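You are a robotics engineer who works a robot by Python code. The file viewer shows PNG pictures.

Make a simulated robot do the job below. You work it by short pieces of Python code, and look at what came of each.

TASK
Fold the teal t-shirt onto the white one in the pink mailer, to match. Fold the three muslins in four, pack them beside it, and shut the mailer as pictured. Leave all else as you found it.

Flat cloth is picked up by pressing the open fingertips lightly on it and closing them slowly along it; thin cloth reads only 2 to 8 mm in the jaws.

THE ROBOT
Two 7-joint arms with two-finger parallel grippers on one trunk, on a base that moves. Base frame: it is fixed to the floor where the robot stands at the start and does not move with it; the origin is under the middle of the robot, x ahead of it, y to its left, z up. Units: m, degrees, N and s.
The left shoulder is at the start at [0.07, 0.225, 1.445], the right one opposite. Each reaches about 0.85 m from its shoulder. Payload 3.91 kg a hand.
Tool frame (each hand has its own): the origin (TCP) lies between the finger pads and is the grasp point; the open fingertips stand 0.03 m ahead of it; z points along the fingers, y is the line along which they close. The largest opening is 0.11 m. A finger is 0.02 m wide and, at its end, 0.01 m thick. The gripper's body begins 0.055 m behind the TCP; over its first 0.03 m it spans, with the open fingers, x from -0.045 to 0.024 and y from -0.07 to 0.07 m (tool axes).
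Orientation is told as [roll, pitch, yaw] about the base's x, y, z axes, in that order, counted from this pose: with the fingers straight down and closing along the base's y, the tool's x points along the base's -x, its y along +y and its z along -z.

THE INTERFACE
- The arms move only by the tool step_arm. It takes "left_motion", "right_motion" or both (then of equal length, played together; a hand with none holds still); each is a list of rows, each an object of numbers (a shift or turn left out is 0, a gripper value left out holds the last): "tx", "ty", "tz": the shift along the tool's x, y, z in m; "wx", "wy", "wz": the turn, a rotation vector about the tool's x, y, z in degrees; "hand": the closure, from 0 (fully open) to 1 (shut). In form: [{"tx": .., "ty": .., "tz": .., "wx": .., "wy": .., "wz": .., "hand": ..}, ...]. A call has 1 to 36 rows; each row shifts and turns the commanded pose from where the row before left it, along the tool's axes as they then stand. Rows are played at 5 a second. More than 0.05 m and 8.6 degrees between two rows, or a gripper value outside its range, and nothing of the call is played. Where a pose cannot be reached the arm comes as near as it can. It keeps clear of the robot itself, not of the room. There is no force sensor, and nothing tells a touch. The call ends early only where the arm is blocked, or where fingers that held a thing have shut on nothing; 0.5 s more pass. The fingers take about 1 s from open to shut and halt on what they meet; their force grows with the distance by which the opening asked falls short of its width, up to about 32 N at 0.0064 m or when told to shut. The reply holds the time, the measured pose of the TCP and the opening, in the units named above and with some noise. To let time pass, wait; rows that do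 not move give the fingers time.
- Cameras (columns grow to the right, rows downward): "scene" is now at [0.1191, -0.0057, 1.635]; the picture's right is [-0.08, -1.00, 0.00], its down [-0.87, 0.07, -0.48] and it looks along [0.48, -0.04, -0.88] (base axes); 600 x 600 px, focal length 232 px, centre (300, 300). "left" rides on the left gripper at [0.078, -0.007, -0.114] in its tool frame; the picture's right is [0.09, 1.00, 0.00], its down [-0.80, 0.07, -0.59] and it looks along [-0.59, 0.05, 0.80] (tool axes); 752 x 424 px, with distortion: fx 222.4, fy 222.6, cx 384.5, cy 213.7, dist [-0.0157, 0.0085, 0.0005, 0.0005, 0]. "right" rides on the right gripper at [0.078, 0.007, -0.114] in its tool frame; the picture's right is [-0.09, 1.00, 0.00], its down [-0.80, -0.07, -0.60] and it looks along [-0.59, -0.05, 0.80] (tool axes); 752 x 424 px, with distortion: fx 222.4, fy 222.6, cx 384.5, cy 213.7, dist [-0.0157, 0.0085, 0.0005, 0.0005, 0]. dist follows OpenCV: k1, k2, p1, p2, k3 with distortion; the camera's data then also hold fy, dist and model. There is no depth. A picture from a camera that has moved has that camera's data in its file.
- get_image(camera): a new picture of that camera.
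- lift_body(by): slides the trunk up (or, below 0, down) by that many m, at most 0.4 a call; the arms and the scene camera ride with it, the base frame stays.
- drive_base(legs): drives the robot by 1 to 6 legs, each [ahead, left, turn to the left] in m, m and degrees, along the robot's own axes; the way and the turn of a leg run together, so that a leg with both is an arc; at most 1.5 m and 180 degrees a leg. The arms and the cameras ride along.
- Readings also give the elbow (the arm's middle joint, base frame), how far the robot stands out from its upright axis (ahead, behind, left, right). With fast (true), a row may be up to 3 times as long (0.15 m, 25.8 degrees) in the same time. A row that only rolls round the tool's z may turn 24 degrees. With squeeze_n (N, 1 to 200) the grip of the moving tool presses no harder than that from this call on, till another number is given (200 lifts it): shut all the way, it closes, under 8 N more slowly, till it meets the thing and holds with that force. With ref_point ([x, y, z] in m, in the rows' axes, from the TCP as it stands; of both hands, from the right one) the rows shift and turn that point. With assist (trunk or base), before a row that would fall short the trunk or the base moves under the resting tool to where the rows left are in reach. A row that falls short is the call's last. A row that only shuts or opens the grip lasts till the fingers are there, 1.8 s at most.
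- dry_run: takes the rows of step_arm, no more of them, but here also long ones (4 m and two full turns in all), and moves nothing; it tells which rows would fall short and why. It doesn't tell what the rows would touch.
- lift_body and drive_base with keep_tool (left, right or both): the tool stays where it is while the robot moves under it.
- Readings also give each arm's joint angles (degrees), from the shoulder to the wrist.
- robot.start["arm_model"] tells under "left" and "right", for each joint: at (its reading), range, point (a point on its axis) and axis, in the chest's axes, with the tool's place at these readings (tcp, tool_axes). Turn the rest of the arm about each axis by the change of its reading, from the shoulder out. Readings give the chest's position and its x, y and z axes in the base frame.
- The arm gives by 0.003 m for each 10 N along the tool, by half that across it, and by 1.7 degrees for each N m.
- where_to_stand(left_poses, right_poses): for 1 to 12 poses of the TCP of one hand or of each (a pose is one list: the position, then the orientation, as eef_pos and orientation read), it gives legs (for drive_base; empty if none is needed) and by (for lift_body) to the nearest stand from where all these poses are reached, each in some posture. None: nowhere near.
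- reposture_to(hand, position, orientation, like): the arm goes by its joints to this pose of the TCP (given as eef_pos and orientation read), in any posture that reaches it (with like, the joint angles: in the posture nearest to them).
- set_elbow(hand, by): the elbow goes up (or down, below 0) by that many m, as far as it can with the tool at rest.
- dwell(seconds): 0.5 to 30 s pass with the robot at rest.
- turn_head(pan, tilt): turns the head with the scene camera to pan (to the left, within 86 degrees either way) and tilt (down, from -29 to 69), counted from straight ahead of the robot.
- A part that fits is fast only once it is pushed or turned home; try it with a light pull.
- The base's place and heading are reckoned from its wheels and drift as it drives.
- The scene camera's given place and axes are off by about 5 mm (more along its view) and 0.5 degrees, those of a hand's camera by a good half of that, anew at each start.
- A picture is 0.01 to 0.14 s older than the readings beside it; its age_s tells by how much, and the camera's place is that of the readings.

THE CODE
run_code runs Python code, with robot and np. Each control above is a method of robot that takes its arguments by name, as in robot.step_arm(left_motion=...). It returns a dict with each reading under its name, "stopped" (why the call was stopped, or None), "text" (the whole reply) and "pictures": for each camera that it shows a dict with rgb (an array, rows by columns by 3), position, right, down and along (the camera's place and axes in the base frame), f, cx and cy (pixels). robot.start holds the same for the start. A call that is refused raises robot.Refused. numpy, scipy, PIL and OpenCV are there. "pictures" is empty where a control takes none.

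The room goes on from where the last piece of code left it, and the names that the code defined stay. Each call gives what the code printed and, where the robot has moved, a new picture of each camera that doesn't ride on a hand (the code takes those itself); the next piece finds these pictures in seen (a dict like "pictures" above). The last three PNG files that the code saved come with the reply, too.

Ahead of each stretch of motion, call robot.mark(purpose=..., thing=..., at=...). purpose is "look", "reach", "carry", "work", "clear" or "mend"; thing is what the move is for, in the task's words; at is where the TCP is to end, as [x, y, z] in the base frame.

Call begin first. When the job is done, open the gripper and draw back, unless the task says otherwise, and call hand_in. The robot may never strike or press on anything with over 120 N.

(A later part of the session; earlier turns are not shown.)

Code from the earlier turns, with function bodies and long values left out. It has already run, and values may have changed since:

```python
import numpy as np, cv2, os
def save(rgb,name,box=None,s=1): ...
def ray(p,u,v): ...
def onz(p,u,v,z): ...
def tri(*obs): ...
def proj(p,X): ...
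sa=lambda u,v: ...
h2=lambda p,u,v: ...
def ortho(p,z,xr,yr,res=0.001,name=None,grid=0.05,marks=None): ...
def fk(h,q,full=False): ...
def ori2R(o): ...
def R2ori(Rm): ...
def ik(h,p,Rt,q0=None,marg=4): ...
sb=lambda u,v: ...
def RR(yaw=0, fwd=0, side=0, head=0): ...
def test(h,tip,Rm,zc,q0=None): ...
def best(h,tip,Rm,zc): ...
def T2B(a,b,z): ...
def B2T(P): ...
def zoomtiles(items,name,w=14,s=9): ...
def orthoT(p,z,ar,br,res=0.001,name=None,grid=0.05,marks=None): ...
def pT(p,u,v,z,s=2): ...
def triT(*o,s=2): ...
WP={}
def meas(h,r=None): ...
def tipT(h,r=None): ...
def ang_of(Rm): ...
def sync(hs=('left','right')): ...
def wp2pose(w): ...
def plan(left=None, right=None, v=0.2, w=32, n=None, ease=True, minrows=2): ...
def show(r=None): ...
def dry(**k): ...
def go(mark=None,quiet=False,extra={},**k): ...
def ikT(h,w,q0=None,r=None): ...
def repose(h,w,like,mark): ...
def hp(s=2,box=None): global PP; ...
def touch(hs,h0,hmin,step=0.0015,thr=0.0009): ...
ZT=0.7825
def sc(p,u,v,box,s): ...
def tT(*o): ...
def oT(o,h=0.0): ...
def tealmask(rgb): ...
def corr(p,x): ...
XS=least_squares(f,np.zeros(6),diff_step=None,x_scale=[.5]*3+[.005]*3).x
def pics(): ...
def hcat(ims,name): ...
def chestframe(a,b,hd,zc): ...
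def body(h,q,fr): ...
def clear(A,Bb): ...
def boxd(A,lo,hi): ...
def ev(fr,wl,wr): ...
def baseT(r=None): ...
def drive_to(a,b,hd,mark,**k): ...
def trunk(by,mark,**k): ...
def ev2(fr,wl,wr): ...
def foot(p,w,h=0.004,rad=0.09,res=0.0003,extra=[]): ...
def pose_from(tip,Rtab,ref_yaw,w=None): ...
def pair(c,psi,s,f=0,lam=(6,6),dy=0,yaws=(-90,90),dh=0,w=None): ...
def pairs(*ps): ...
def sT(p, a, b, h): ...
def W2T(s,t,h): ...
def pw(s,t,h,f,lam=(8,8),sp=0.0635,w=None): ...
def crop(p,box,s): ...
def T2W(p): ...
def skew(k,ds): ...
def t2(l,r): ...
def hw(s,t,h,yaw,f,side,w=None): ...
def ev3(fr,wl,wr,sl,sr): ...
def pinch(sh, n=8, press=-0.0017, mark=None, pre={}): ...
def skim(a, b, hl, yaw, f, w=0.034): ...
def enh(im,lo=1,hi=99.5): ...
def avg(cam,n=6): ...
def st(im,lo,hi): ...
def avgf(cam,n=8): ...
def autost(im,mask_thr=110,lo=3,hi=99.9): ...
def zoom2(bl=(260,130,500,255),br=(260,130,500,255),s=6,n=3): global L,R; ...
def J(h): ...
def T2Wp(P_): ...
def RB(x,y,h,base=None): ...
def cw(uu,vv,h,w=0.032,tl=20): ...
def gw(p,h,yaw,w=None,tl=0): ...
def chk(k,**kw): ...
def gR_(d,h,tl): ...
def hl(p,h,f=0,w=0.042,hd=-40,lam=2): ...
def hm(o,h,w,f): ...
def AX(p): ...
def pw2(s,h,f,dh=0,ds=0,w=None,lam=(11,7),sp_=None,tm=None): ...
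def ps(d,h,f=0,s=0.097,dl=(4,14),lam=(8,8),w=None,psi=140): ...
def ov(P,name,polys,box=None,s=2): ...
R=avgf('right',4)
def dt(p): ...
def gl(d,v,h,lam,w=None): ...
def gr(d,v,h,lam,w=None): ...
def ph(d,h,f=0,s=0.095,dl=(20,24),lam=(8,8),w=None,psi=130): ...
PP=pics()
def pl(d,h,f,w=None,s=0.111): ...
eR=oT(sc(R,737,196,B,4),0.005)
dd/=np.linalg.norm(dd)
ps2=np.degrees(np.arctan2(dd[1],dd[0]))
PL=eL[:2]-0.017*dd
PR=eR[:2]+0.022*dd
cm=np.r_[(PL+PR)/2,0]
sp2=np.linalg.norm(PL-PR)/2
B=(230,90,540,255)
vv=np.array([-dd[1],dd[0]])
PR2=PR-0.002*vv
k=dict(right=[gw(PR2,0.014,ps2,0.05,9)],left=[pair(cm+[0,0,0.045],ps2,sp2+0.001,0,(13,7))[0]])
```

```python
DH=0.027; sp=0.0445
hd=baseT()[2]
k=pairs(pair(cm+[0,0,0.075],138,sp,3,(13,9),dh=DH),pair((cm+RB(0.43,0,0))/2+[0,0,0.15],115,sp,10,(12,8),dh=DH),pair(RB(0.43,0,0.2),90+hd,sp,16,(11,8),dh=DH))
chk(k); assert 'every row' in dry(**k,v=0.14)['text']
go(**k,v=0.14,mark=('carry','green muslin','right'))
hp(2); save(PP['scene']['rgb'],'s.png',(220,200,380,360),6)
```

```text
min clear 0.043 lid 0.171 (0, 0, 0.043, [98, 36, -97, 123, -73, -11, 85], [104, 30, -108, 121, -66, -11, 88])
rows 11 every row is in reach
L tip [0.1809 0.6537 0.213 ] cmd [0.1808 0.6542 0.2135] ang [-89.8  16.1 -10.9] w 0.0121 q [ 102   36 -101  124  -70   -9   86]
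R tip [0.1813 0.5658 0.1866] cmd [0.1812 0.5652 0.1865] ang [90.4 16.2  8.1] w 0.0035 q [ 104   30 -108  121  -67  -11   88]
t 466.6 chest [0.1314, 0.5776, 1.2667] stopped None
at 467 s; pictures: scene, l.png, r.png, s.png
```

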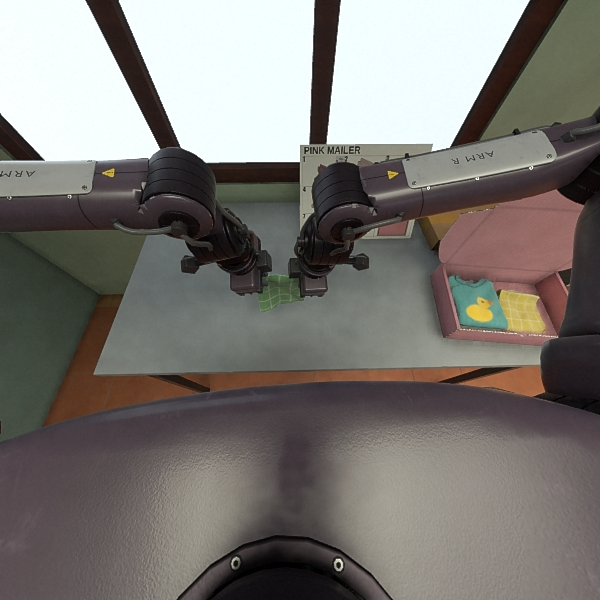

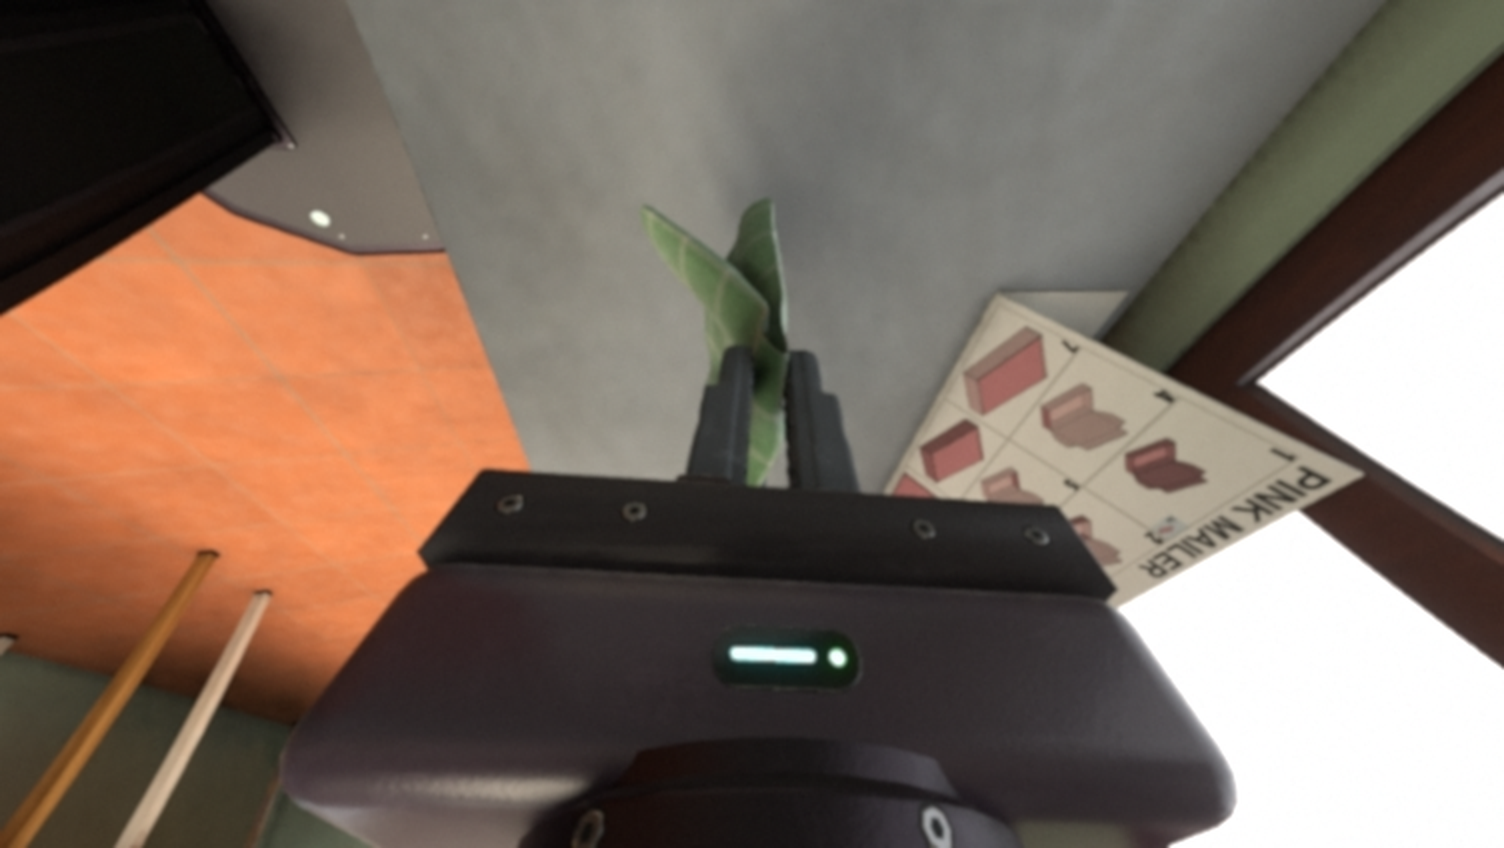

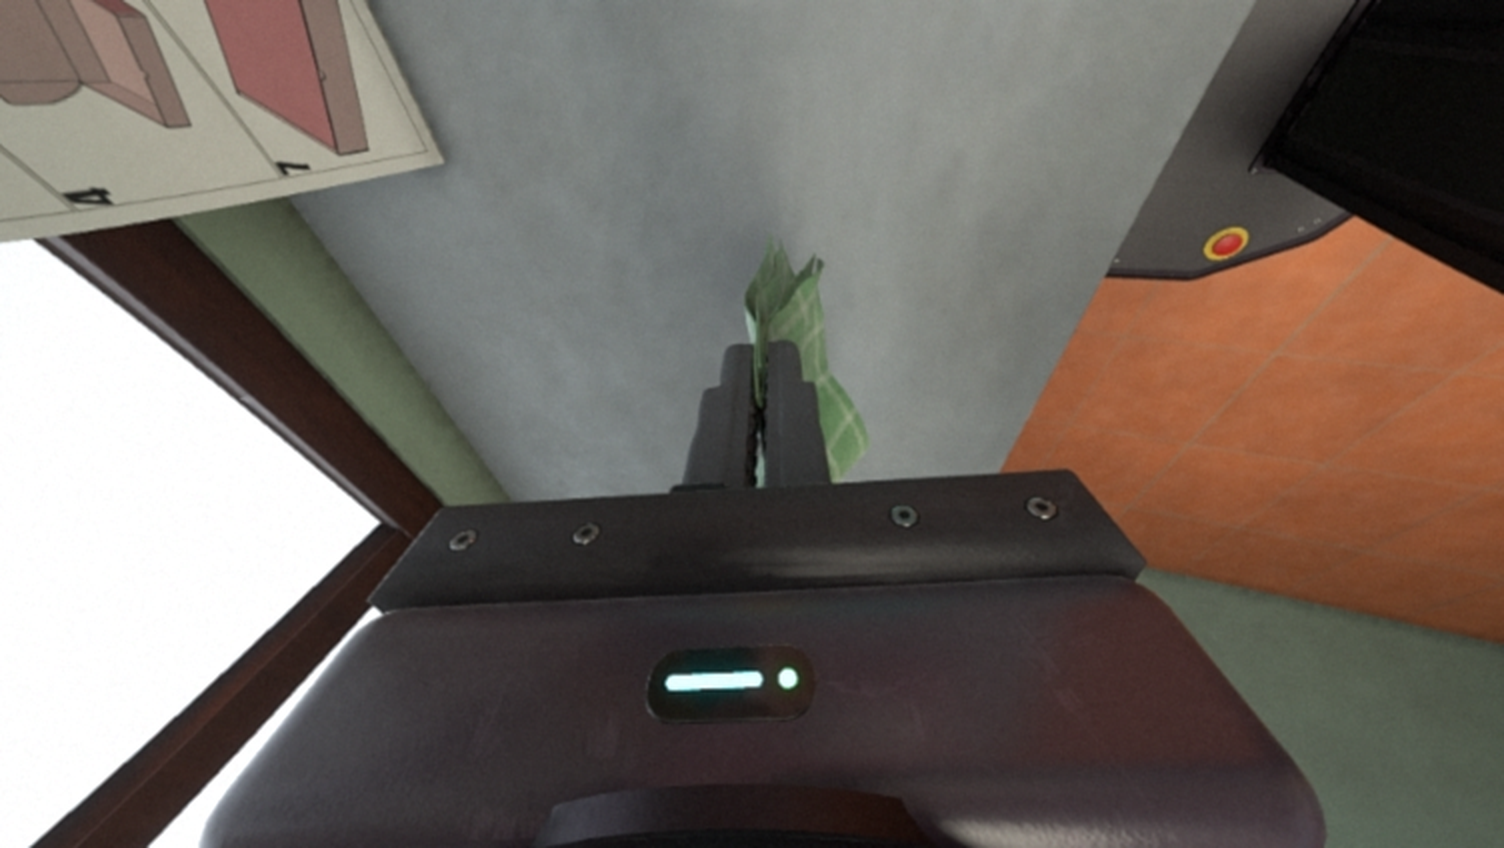

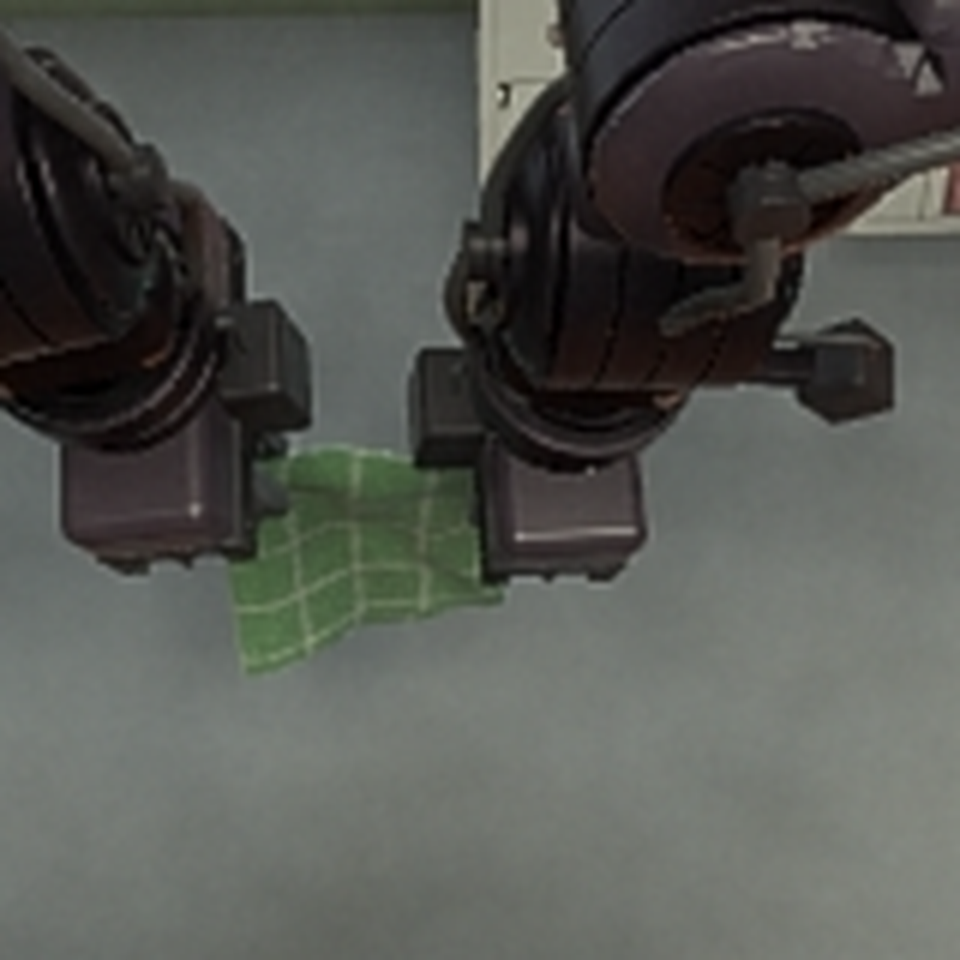

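```python
S=corr(avgf('scene',6),XS); orthoT(S,ZT+0.077,(-0.08,0.36),(-0.30,0.22),0.0005,'o.png')
```

```text
at 467 s; pictures: o.png
```

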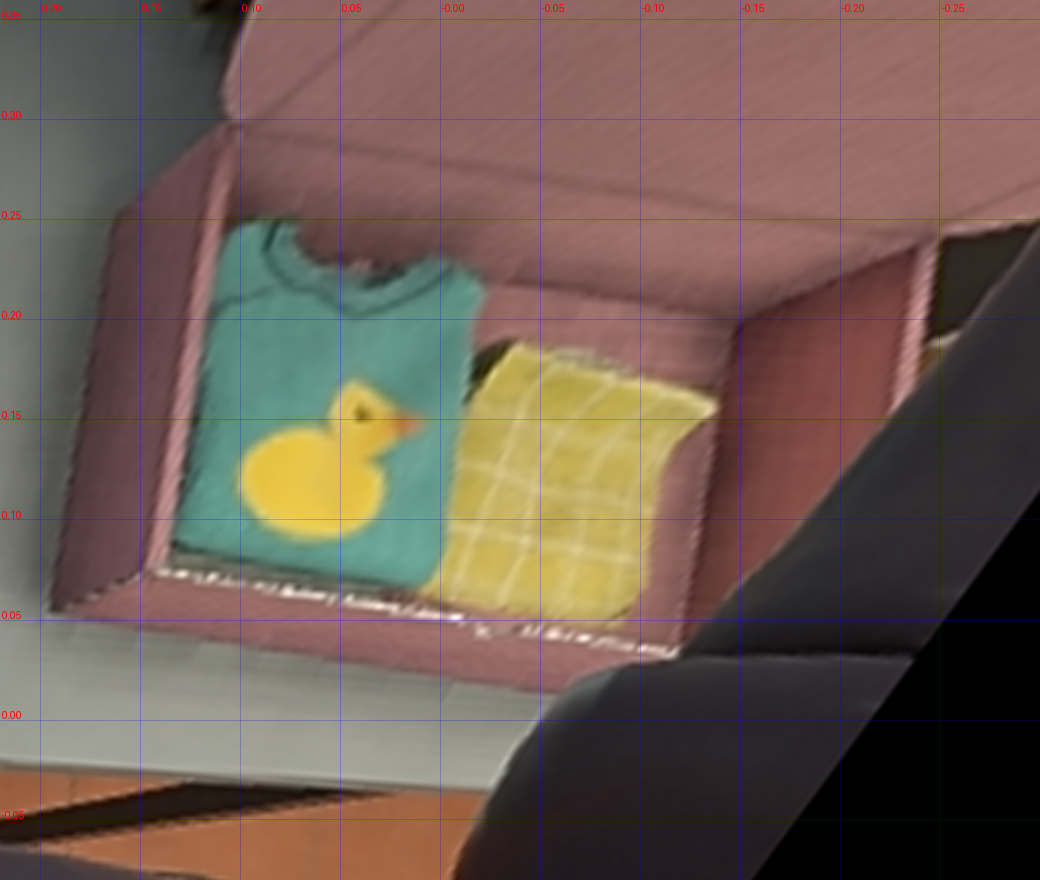

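```python
drive_to(-0.428,-0.05,-8,('carry','green muslin'))
S=corr(avgf('scene',8),XS); orthoT(S,ZT+0.077,(-0.08,0.36),(-0.32,0.22),0.0005,'o.png')
hp(2)
```

```text
base [-0.425 -0.06  -7.7  ]
L tip [ 0.0057 -0.0711  0.2135] cmd [ 0.0057 -0.0711  0.2135] ang [-97.4  14.4 -13. ] w 0.0117 q [ 102   36 -101  124  -70   -9   86]
R tip [-0.0053 -0.1585  0.1864] cmd [-0.0053 -0.1585  0.1864] ang [82.9 17.1  5.9] w 0.0035 q [ 104   30 -108  121  -67  -11   88]
t 471.2 chest [0.0213, -0.1035, 1.2667] stopped None
at 471 s; pictures: scene, o.png, l.png, r.png
```

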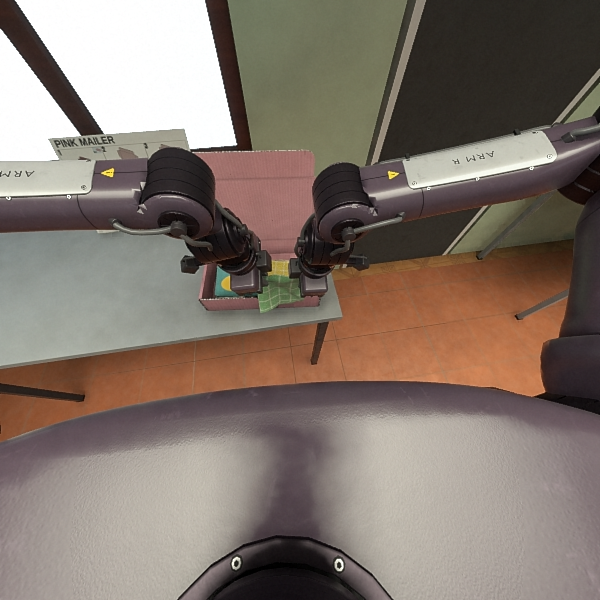

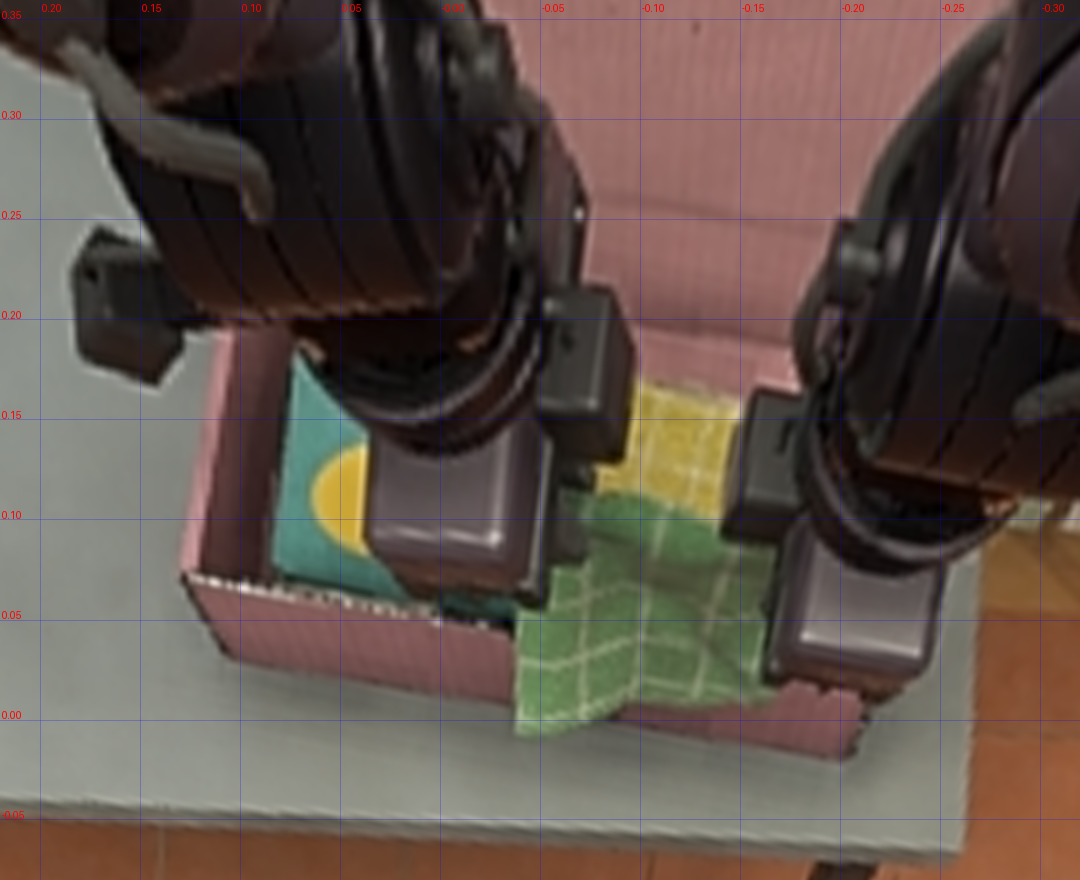

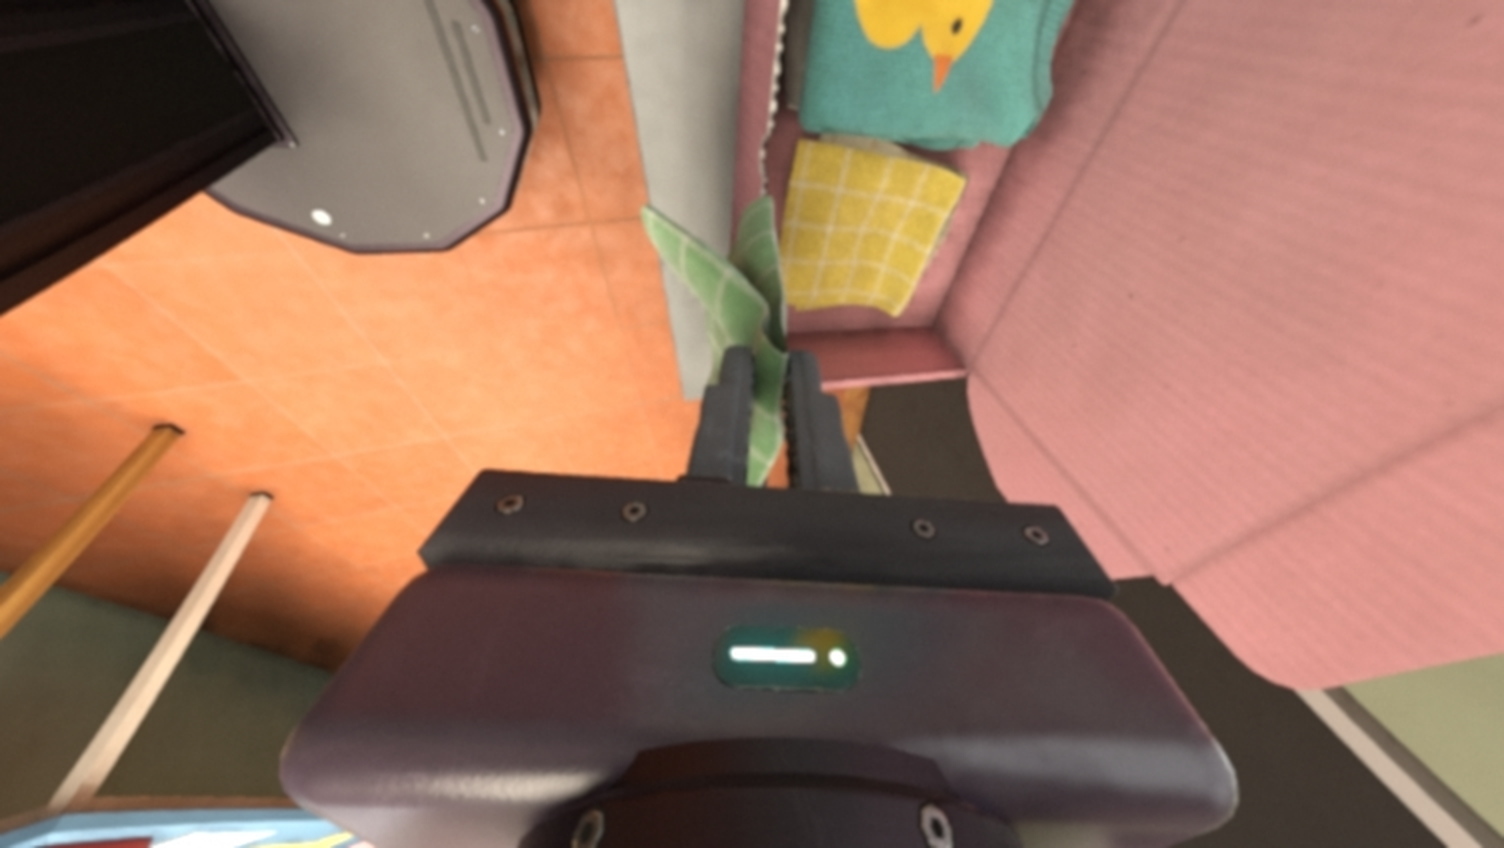

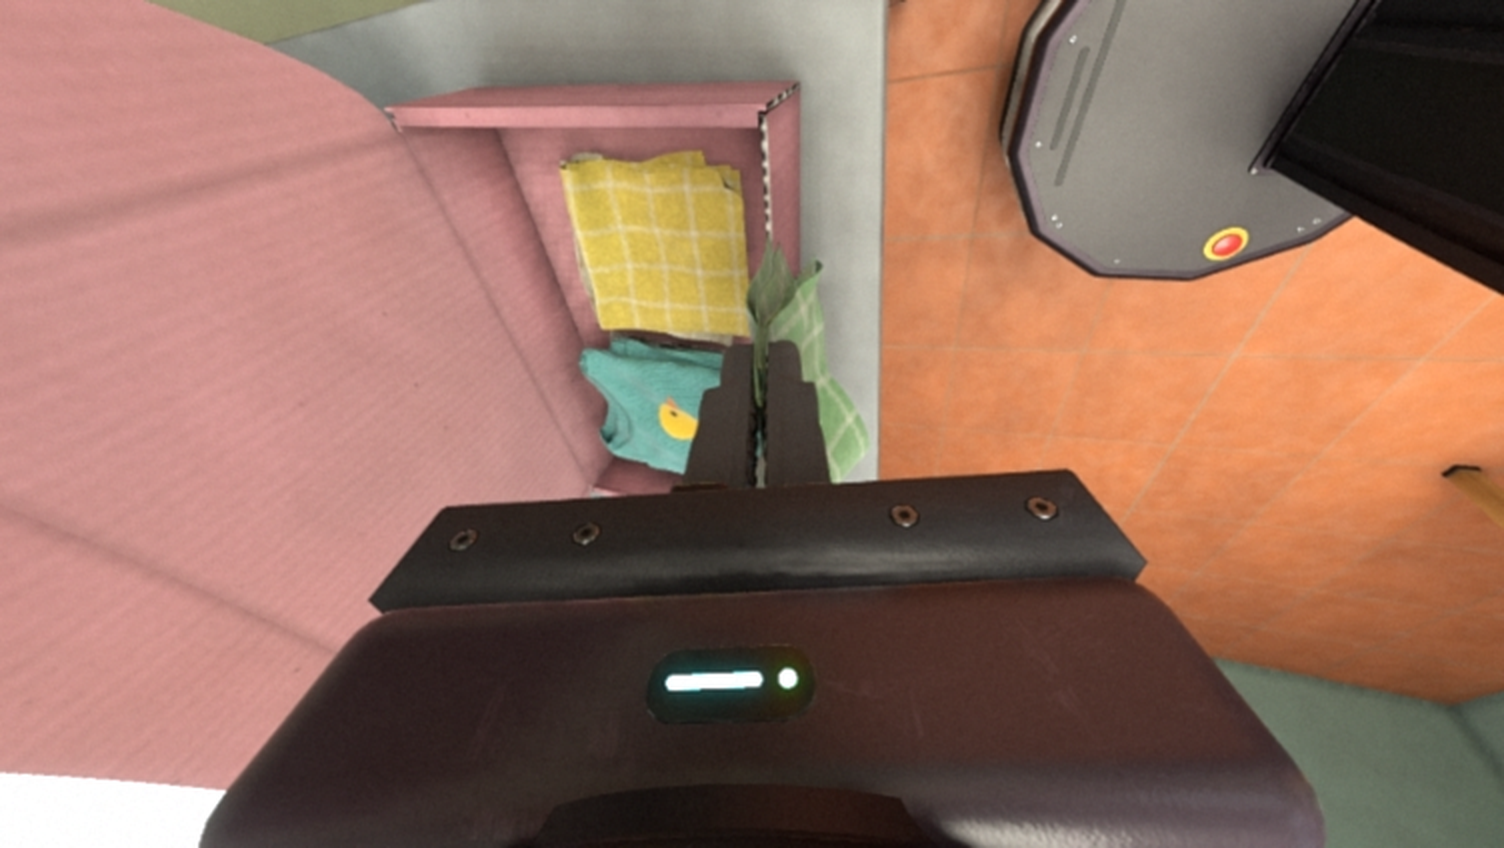

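```python
Lp,Rp=PP['left'],PP['right']
fw=[oT(h2(Rp,764,130),0.077),oT(h2(Rp,770,235),0.077),oT(h2(Lp,783,8),0.077),oT(h2(Lp,773,115),0.077),oT(h2(Lp,765,190),0.077)]
fw=np.array(fw); print(fw)
sl=np.polyfit(fw[:,1],fw[:,0],1); WD=-np.degrees(np.arctan(sl[0]))
cn=oT(h2(Rp,760,127),0.077); es=np.array([np.cos(np.radians(WD)),np.sin(np.radians(WD))]); et=np.array([-es[1],es[0]])
WO=cn[:2]+0.018*es+0.243*et; print(WD,WO,cn)
for nm,p in (('backR',tT(h2(Rp,402,128),h2(Lp,968,370))),('yBL',tT(h2(Rp,601,330),h2(Lp,966,180))),('yBR',tT(h2(Rp,560,168),h2(Lp,897,317))),('yFL',tT(h2(Rp,750,336),h2(Lp,800,139)))):
    print(nm,T2W(p[0]),p[1])
print('yFR',T2W(oT(h2(Rp,740,170),0.012)))
print(T2W(tipT('left')),T2W(tipT('right')))
print('hanging',T2W(tT(h2(Lp,643,206),h2(Rp,868,440))[0]),T2W(tT(h2(Lp,643,206),sT(S,-0.008,-0.04,0.077))[0]),T2W(tT(h2(Rp,822,260),sT(S,0.008,-0.165,0.077))[0]))
```

```text
[[ 0.0158 -0.2133  0.077 ]
 [ 0.0234 -0.1654  0.077 ]
 [ 0.0512  0.0099  0.077 ]
 [ 0.0453 -0.0293  0.077 ]
 [ 0.0395 -0.0645  0.077 ]]
-9.048141812973293 [0.07349124 0.02234548] [ 0.0175 -0.2148  0.077 ]
backR [ 0.1942 -0.2445  0.0786] [0.0008, 0.0008]
yBL [ 0.1397 -0.094   0.0426] [0.0021, 0.0021]
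yBR [ 0.1315 -0.213   0.0341] [0.0023, 0.0023]
yFL [ 0.0211 -0.082   0.0122] [0.0009, 0.0009]
yFR [ 0.0172 -0.2069  0.012 ]
[-0.0523 -0.103   0.2135] [-0.0494 -0.191   0.1864]
hanging [-0.0878 -0.0857  0.1146] [-0.0902 -0.082   0.1209] [-0.0531 -0.1943  0.1075]
at 471 s; pictures: none, as the robot has not moved
```

```python
TM=-0.147
go(**pairs(pw2(-0.054,0.19,16,0.027,0,lam=(11,8))),n=2,mark=('carry','green muslin','right'),quiet=True); sync(); WP['left'][6]=0; WP['right'][6]=0
LID=([0.235,-0.32,0.08],[0.30,0.18,0.37])
prof=[(-0.056,0.165,16,0.027,0),(-0.053,0.141,15,0.027,0.003),(-0.02,0.126,14,0.024,0.010),(0.033,0.097,12,0.018,0.018),(0.072,0.063,12,0.011,0.025)]
k=pairs(*[pw2(*p,lam=(11,8)) for p in prof])
chk(k); assert 'every row' in dry(**k,v=0.09)['text']
go(**k,v=0.09,mark=('carry','green muslin','right'))
hp(2)
```

```text
min clear 0.043 lid 0.029 (0, 0, 0.043, [87, 22, -111, 80, -52, -4, 56], [90, 20, -117, 86, -51, -6, 66])
rows 13 every row is in reach
L tip [ 0.1415 -0.0922  0.0686] cmd [ 0.1408 -0.0922  0.0685] ang [-99.1  10.4 -12.9] w 0.0031 q [  86   23 -110   81  -52   -5   55]
R tip [ 0.1023 -0.1766  0.0568] cmd [ 0.1021 -0.1761  0.0575] ang [81.3 13.   6. ] w 0.0035 q [  89   20 -116   86  -52   -8   66]
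t 475.9 chest [0.0222, -0.1038, 1.2673] stopped None
at 476 s; pictures: scene, l.png, r.png
```

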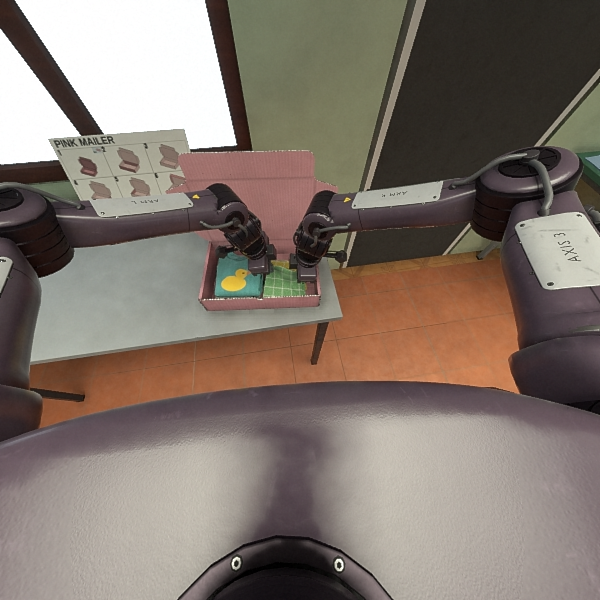

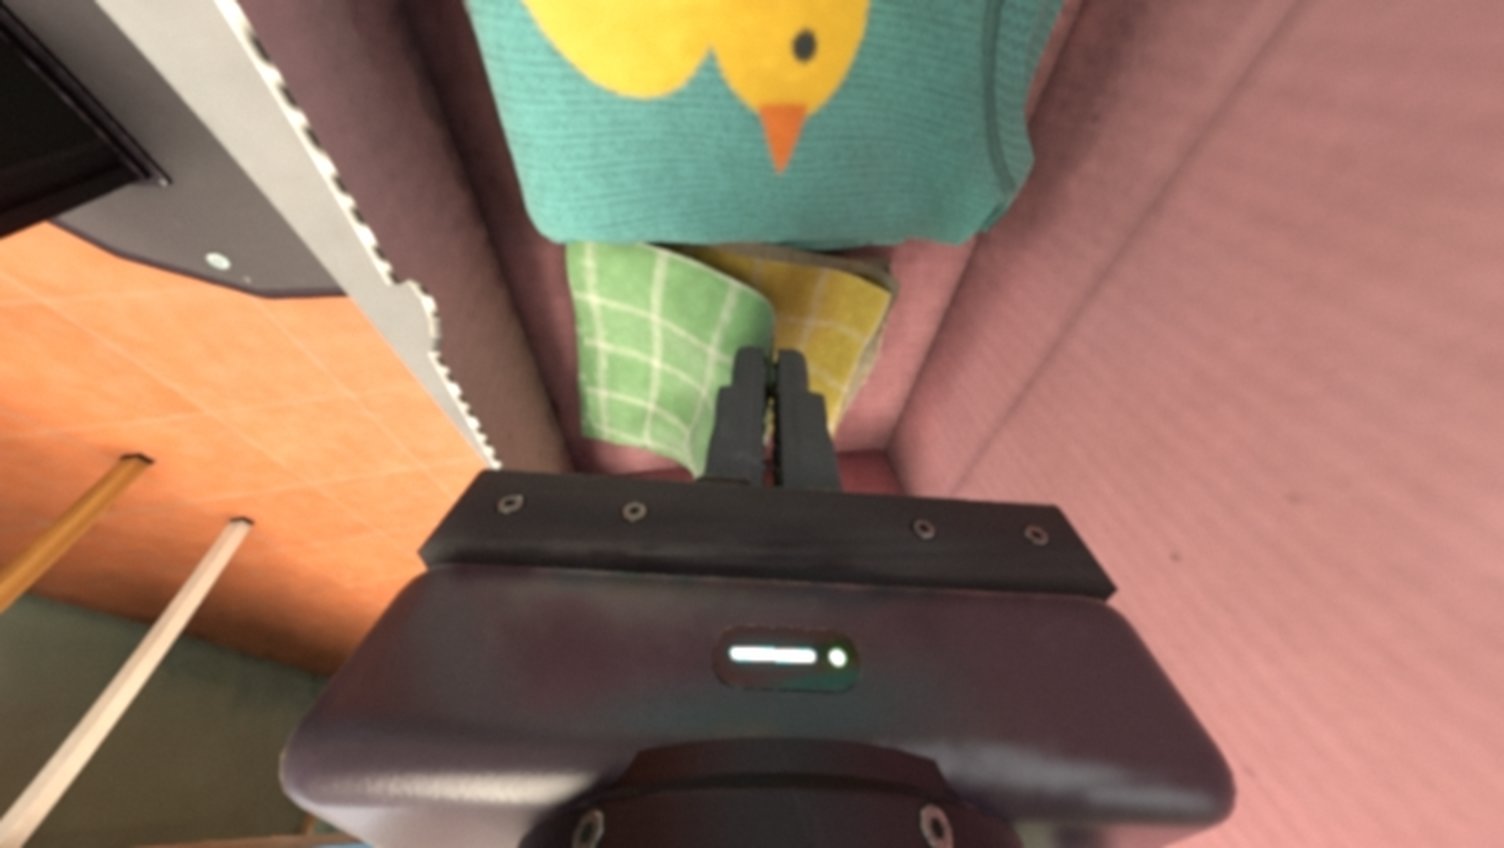

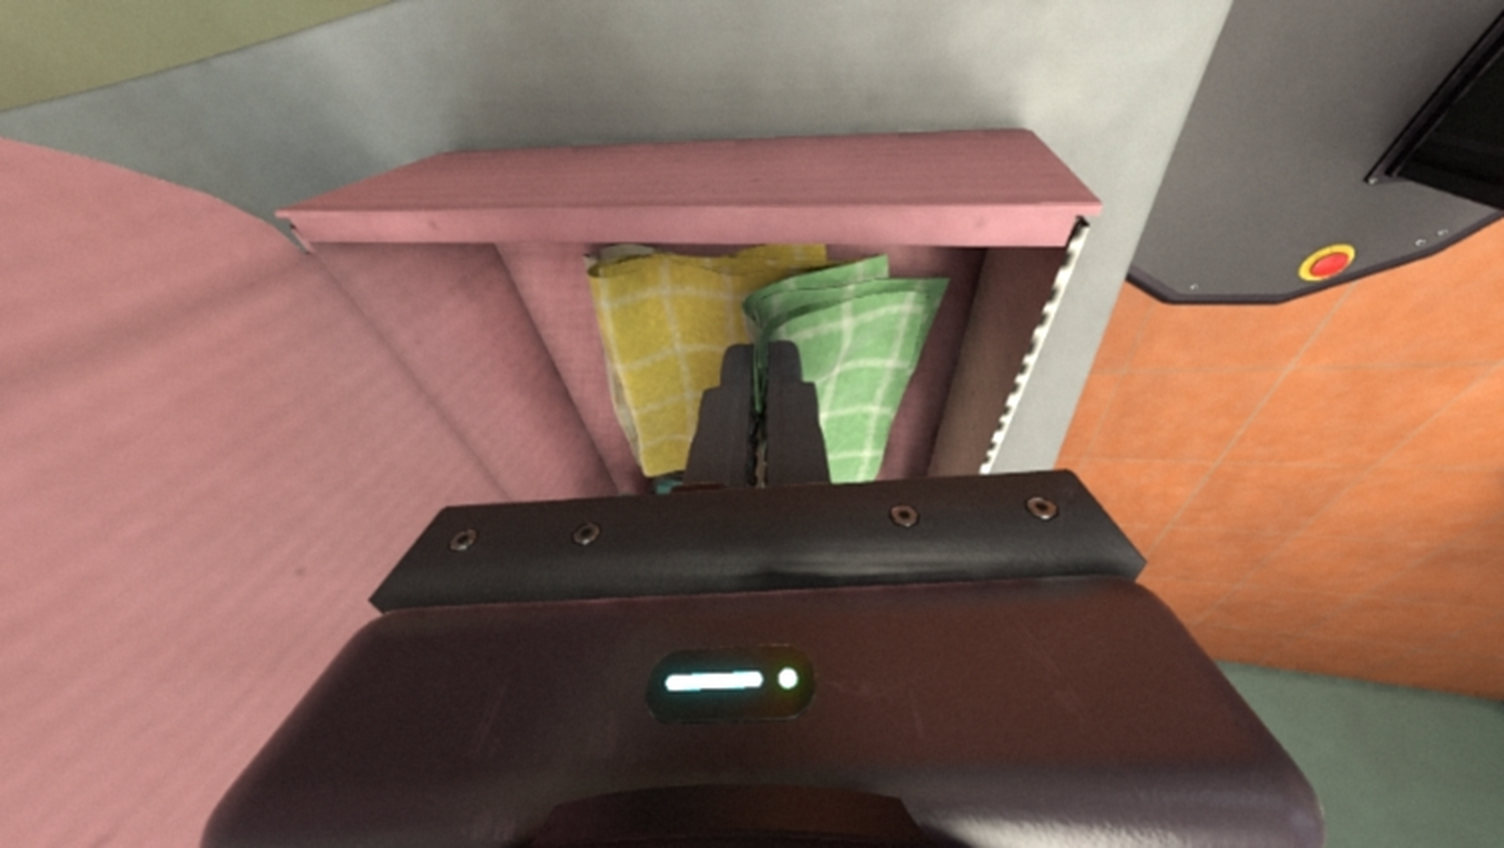

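```python
Lp,Rp=PP['left'],PP['right']
X,e=tT(h2(Rp,950,279),h2(Lp,582,437)); print('top FR',T2W(X),e)
for h in (0.014,0.022): print(h,'lowFR',T2W(oT(h2(Rp,887,256),h)),'yellowFR',T2W(oT(h2(Rp,825,246),0.006)),'FL',T2W(oT(h2(Lp,567,250),h)),'mid',T2W(oT(h2(Lp,580,345),h)),T2W(oT(h2(Rp,902,400),h)))
zoom2((260,100,480,255),(280,110,500,255),6,4)
```

```text
top FR [-0.0056 -0.2008  0.0056] [0.0001, 0.0001]
0.014 lowFR [ 0.0203 -0.2138  0.014 ] yellowFR [ 0.0447 -0.2144  0.006 ] FL [ 0.0141 -0.0841  0.014 ] mid [ 0.0092 -0.1292  0.014 ] [ 0.0063 -0.1427  0.014 ]
0.022 lowFR [ 0.0205 -0.2173  0.022 ] yellowFR [ 0.0447 -0.2144  0.006 ] FL [ 0.0158 -0.0802  0.022 ] mid [ 0.0111 -0.1232  0.022 ] [ 0.0072 -0.1496  0.022 ]
at 476 s; pictures: l.png, r.png
```

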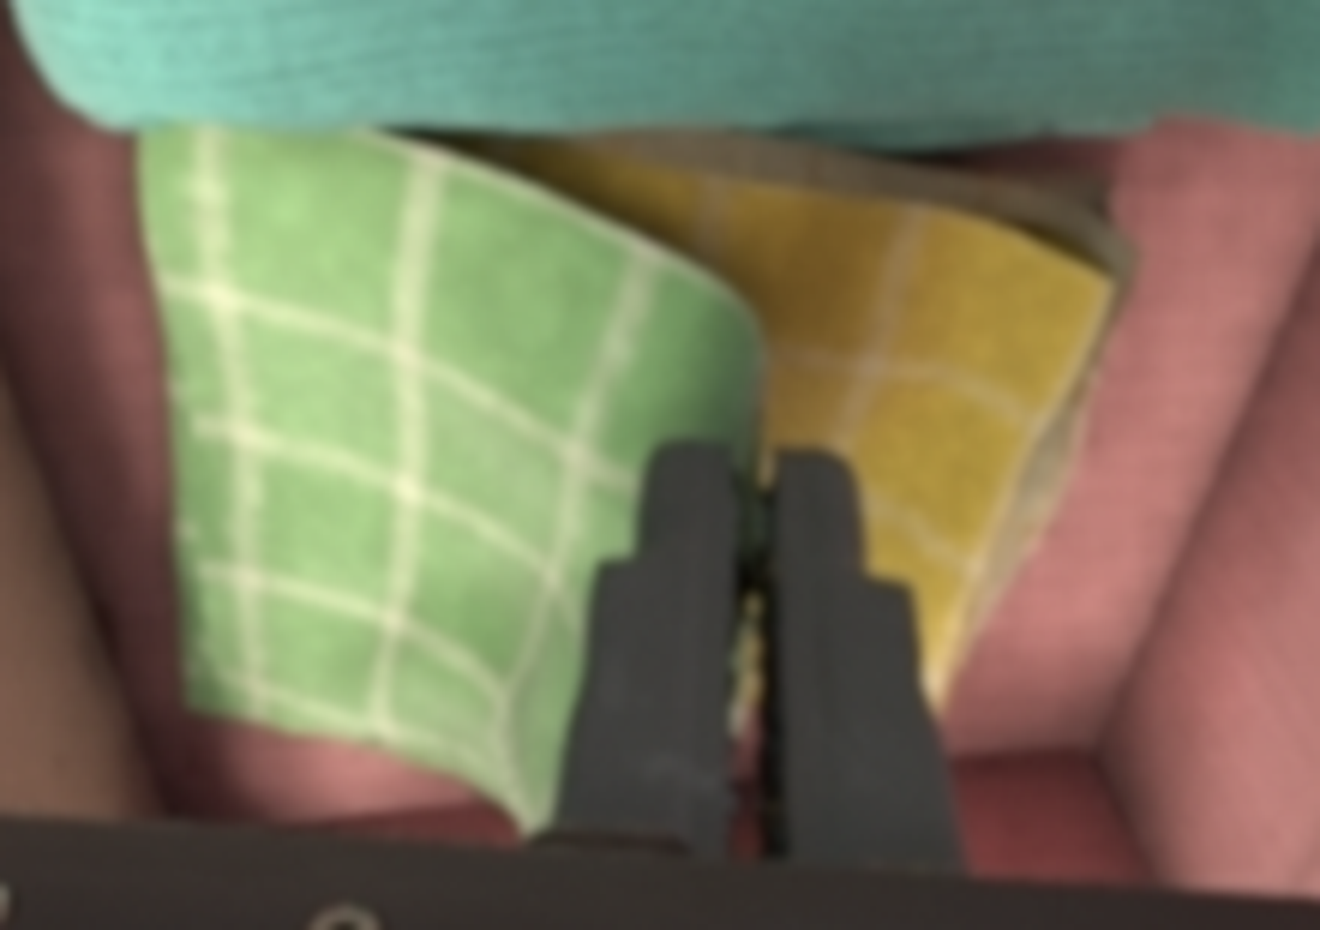

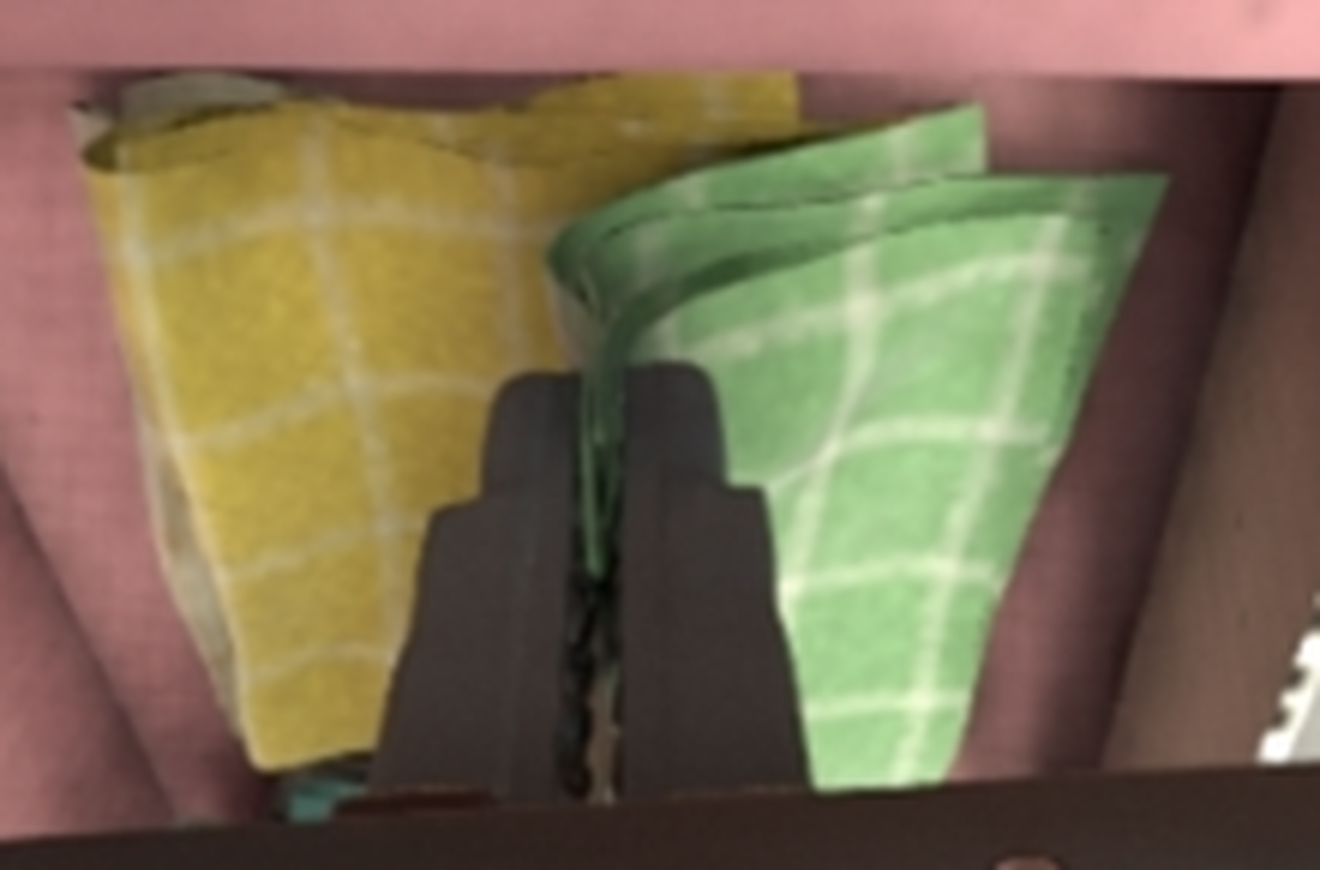

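```python
k=pairs(pw2(0.088,0.050,12,0.012,0.026,lam=(11,8)),pw2(0.099,0.039,12,0.012,0.026,lam=(11,8)))
chk(k); assert 'every row' in dry(**k,v=0.06)['text']
go(**k,v=0.06,mark=('carry','green muslin','right'))
zoom2((230,100,480,255),(280,110,520,255),5,3)
for h in ('left','right'): print(T2W(tipT(h)))
```

```text
min clear 0.043 lid 0.008 (0, 0, 0.043, [83, 18, -111, 70, -50, -1, 51], [86, 17, -117, 76, -49, -4, 62])
rows 5 every row is in reach
L tip [ 0.1691 -0.0966  0.0455] cmd [ 0.168  -0.0965  0.045 ] ang [-99.1  10.4 -12.9] w 0.0031 q [  83   18 -111   70  -50   -2   51]
R tip [ 0.129  -0.1811  0.0323] cmd [ 0.1283 -0.1803  0.033 ] ang [81.3 13.   6. ] w 0.0035 q [  86   17 -117   76  -49   -5   61]
t 478.0 chest [0.0223, -0.1037, 1.2673] stopped None
[ 0.1132 -0.1024  0.0455]
[ 0.0869 -0.1922  0.0323]
at 478 s; pictures: scene, l.png, r.png
```

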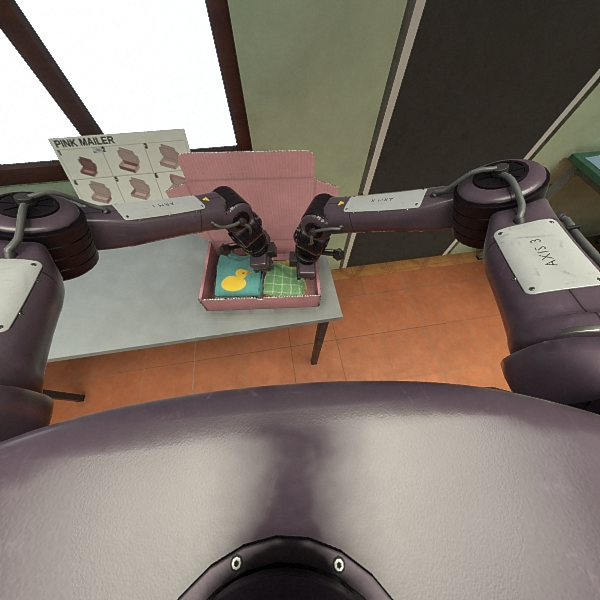

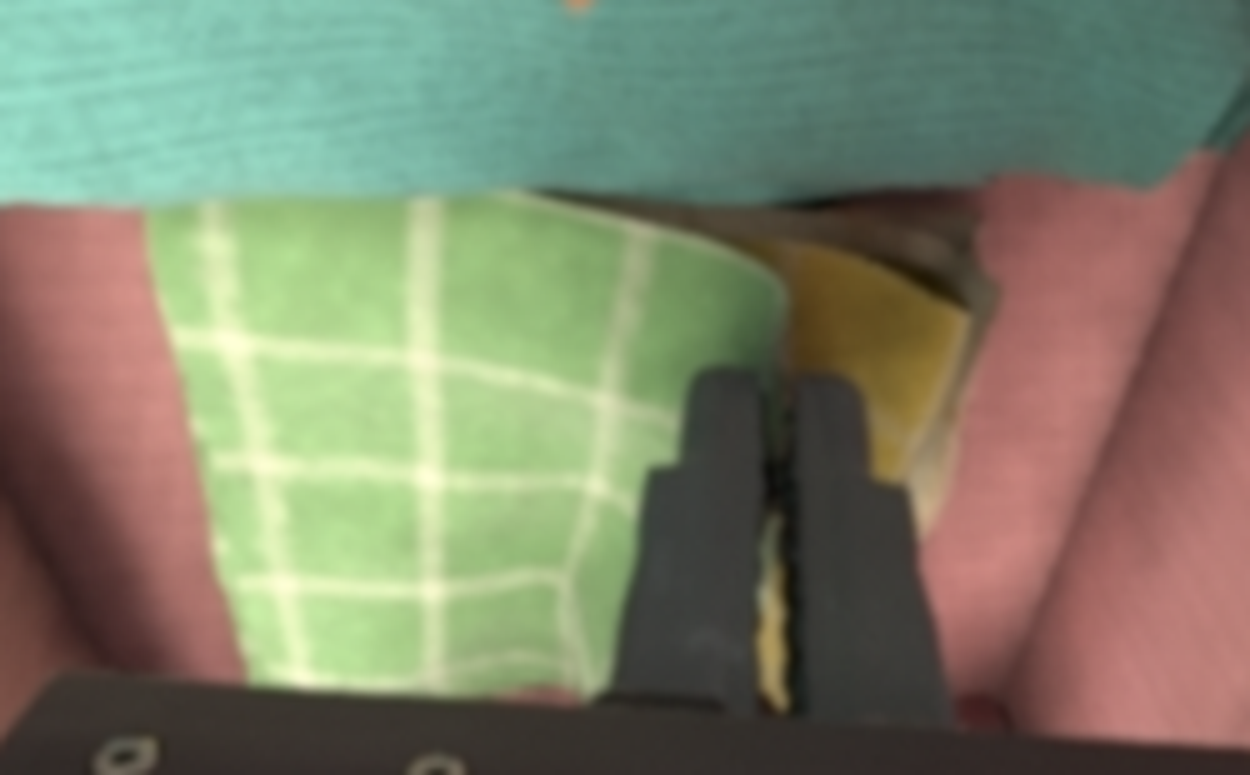

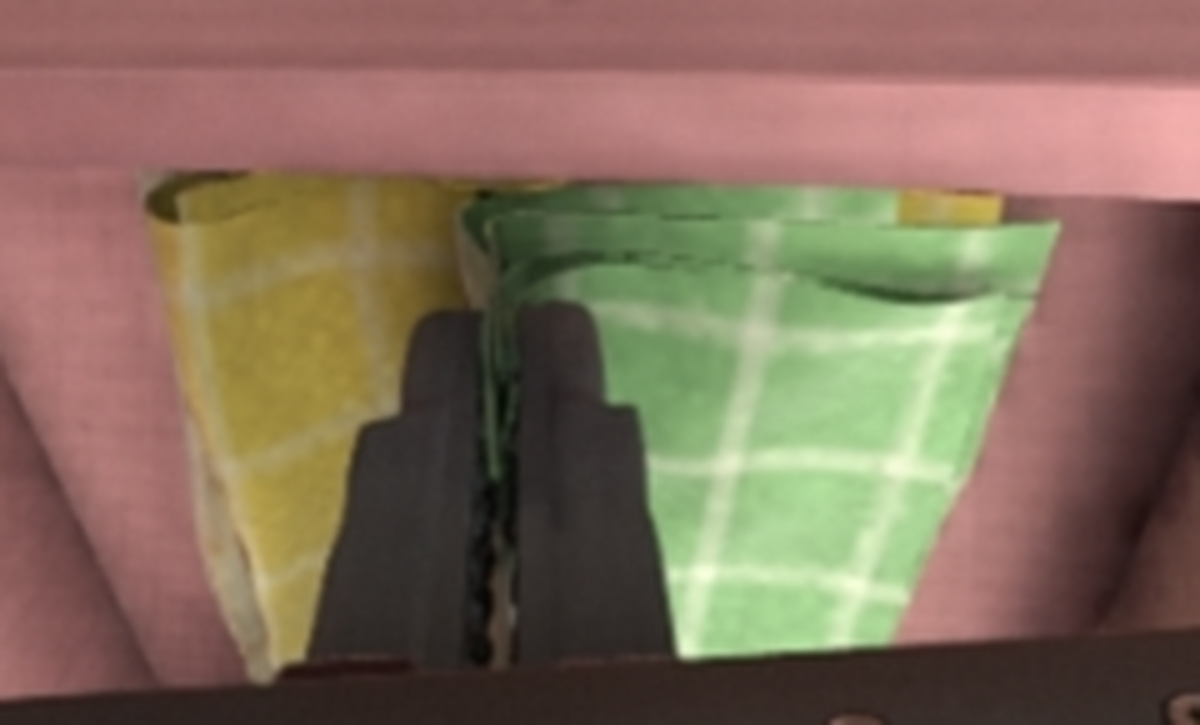

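```python
go(**pairs(pw2(0.109,0.041,14,0.012,0.022,w=0.024,lam=(11,8))),n=2,ease=False,mark=('clear','green muslin','right'),quiet=True)
k=pairs(pw2(0.128,0.049,20,0.010,0.012,w=0.024,lam=(11,8)),pw2(0.146,0.059,24,0.008,0.002,w=0.024,lam=(11,8)),pw2(0.143,0.088,24,0.004,0,w=0.024,lam=(11,8)),pw2(0.10,0.125,20,0,0,w=0.024,lam=(11,9),sp_=0.052))
chk(k); assert 'every row' in dry(**k,v=0.08)['text']
go(**k,v=0.08,mark=('clear','green muslin','right'))
hp(2)
```

```text
min clear 0.042 lid -0.002 (0, 0, 0.058, [92, 27, -109, 90, -52, -10, 58], [97, 24, -115, 91, -51, -9, 66])
rows 10 every row is in reach
L tip [ 0.1584 -0.0868  0.126 ] cmd [ 0.1573 -0.0872  0.125 ] ang [-98.9  18.5 -13.8] w 0.0242 q [  92   28 -109   90  -52  -10   58]
R tip [ 0.1412 -0.1918  0.124 ] cmd [ 0.141  -0.1899  0.125 ] ang [81.4 21.   5.4] w 0.0246 q [  96   24 -115   91  -52  -10   66]
t 481.5 chest [0.0222, -0.1038, 1.266] stopped None
at 481 s; pictures: scene, l.png, r.png
```

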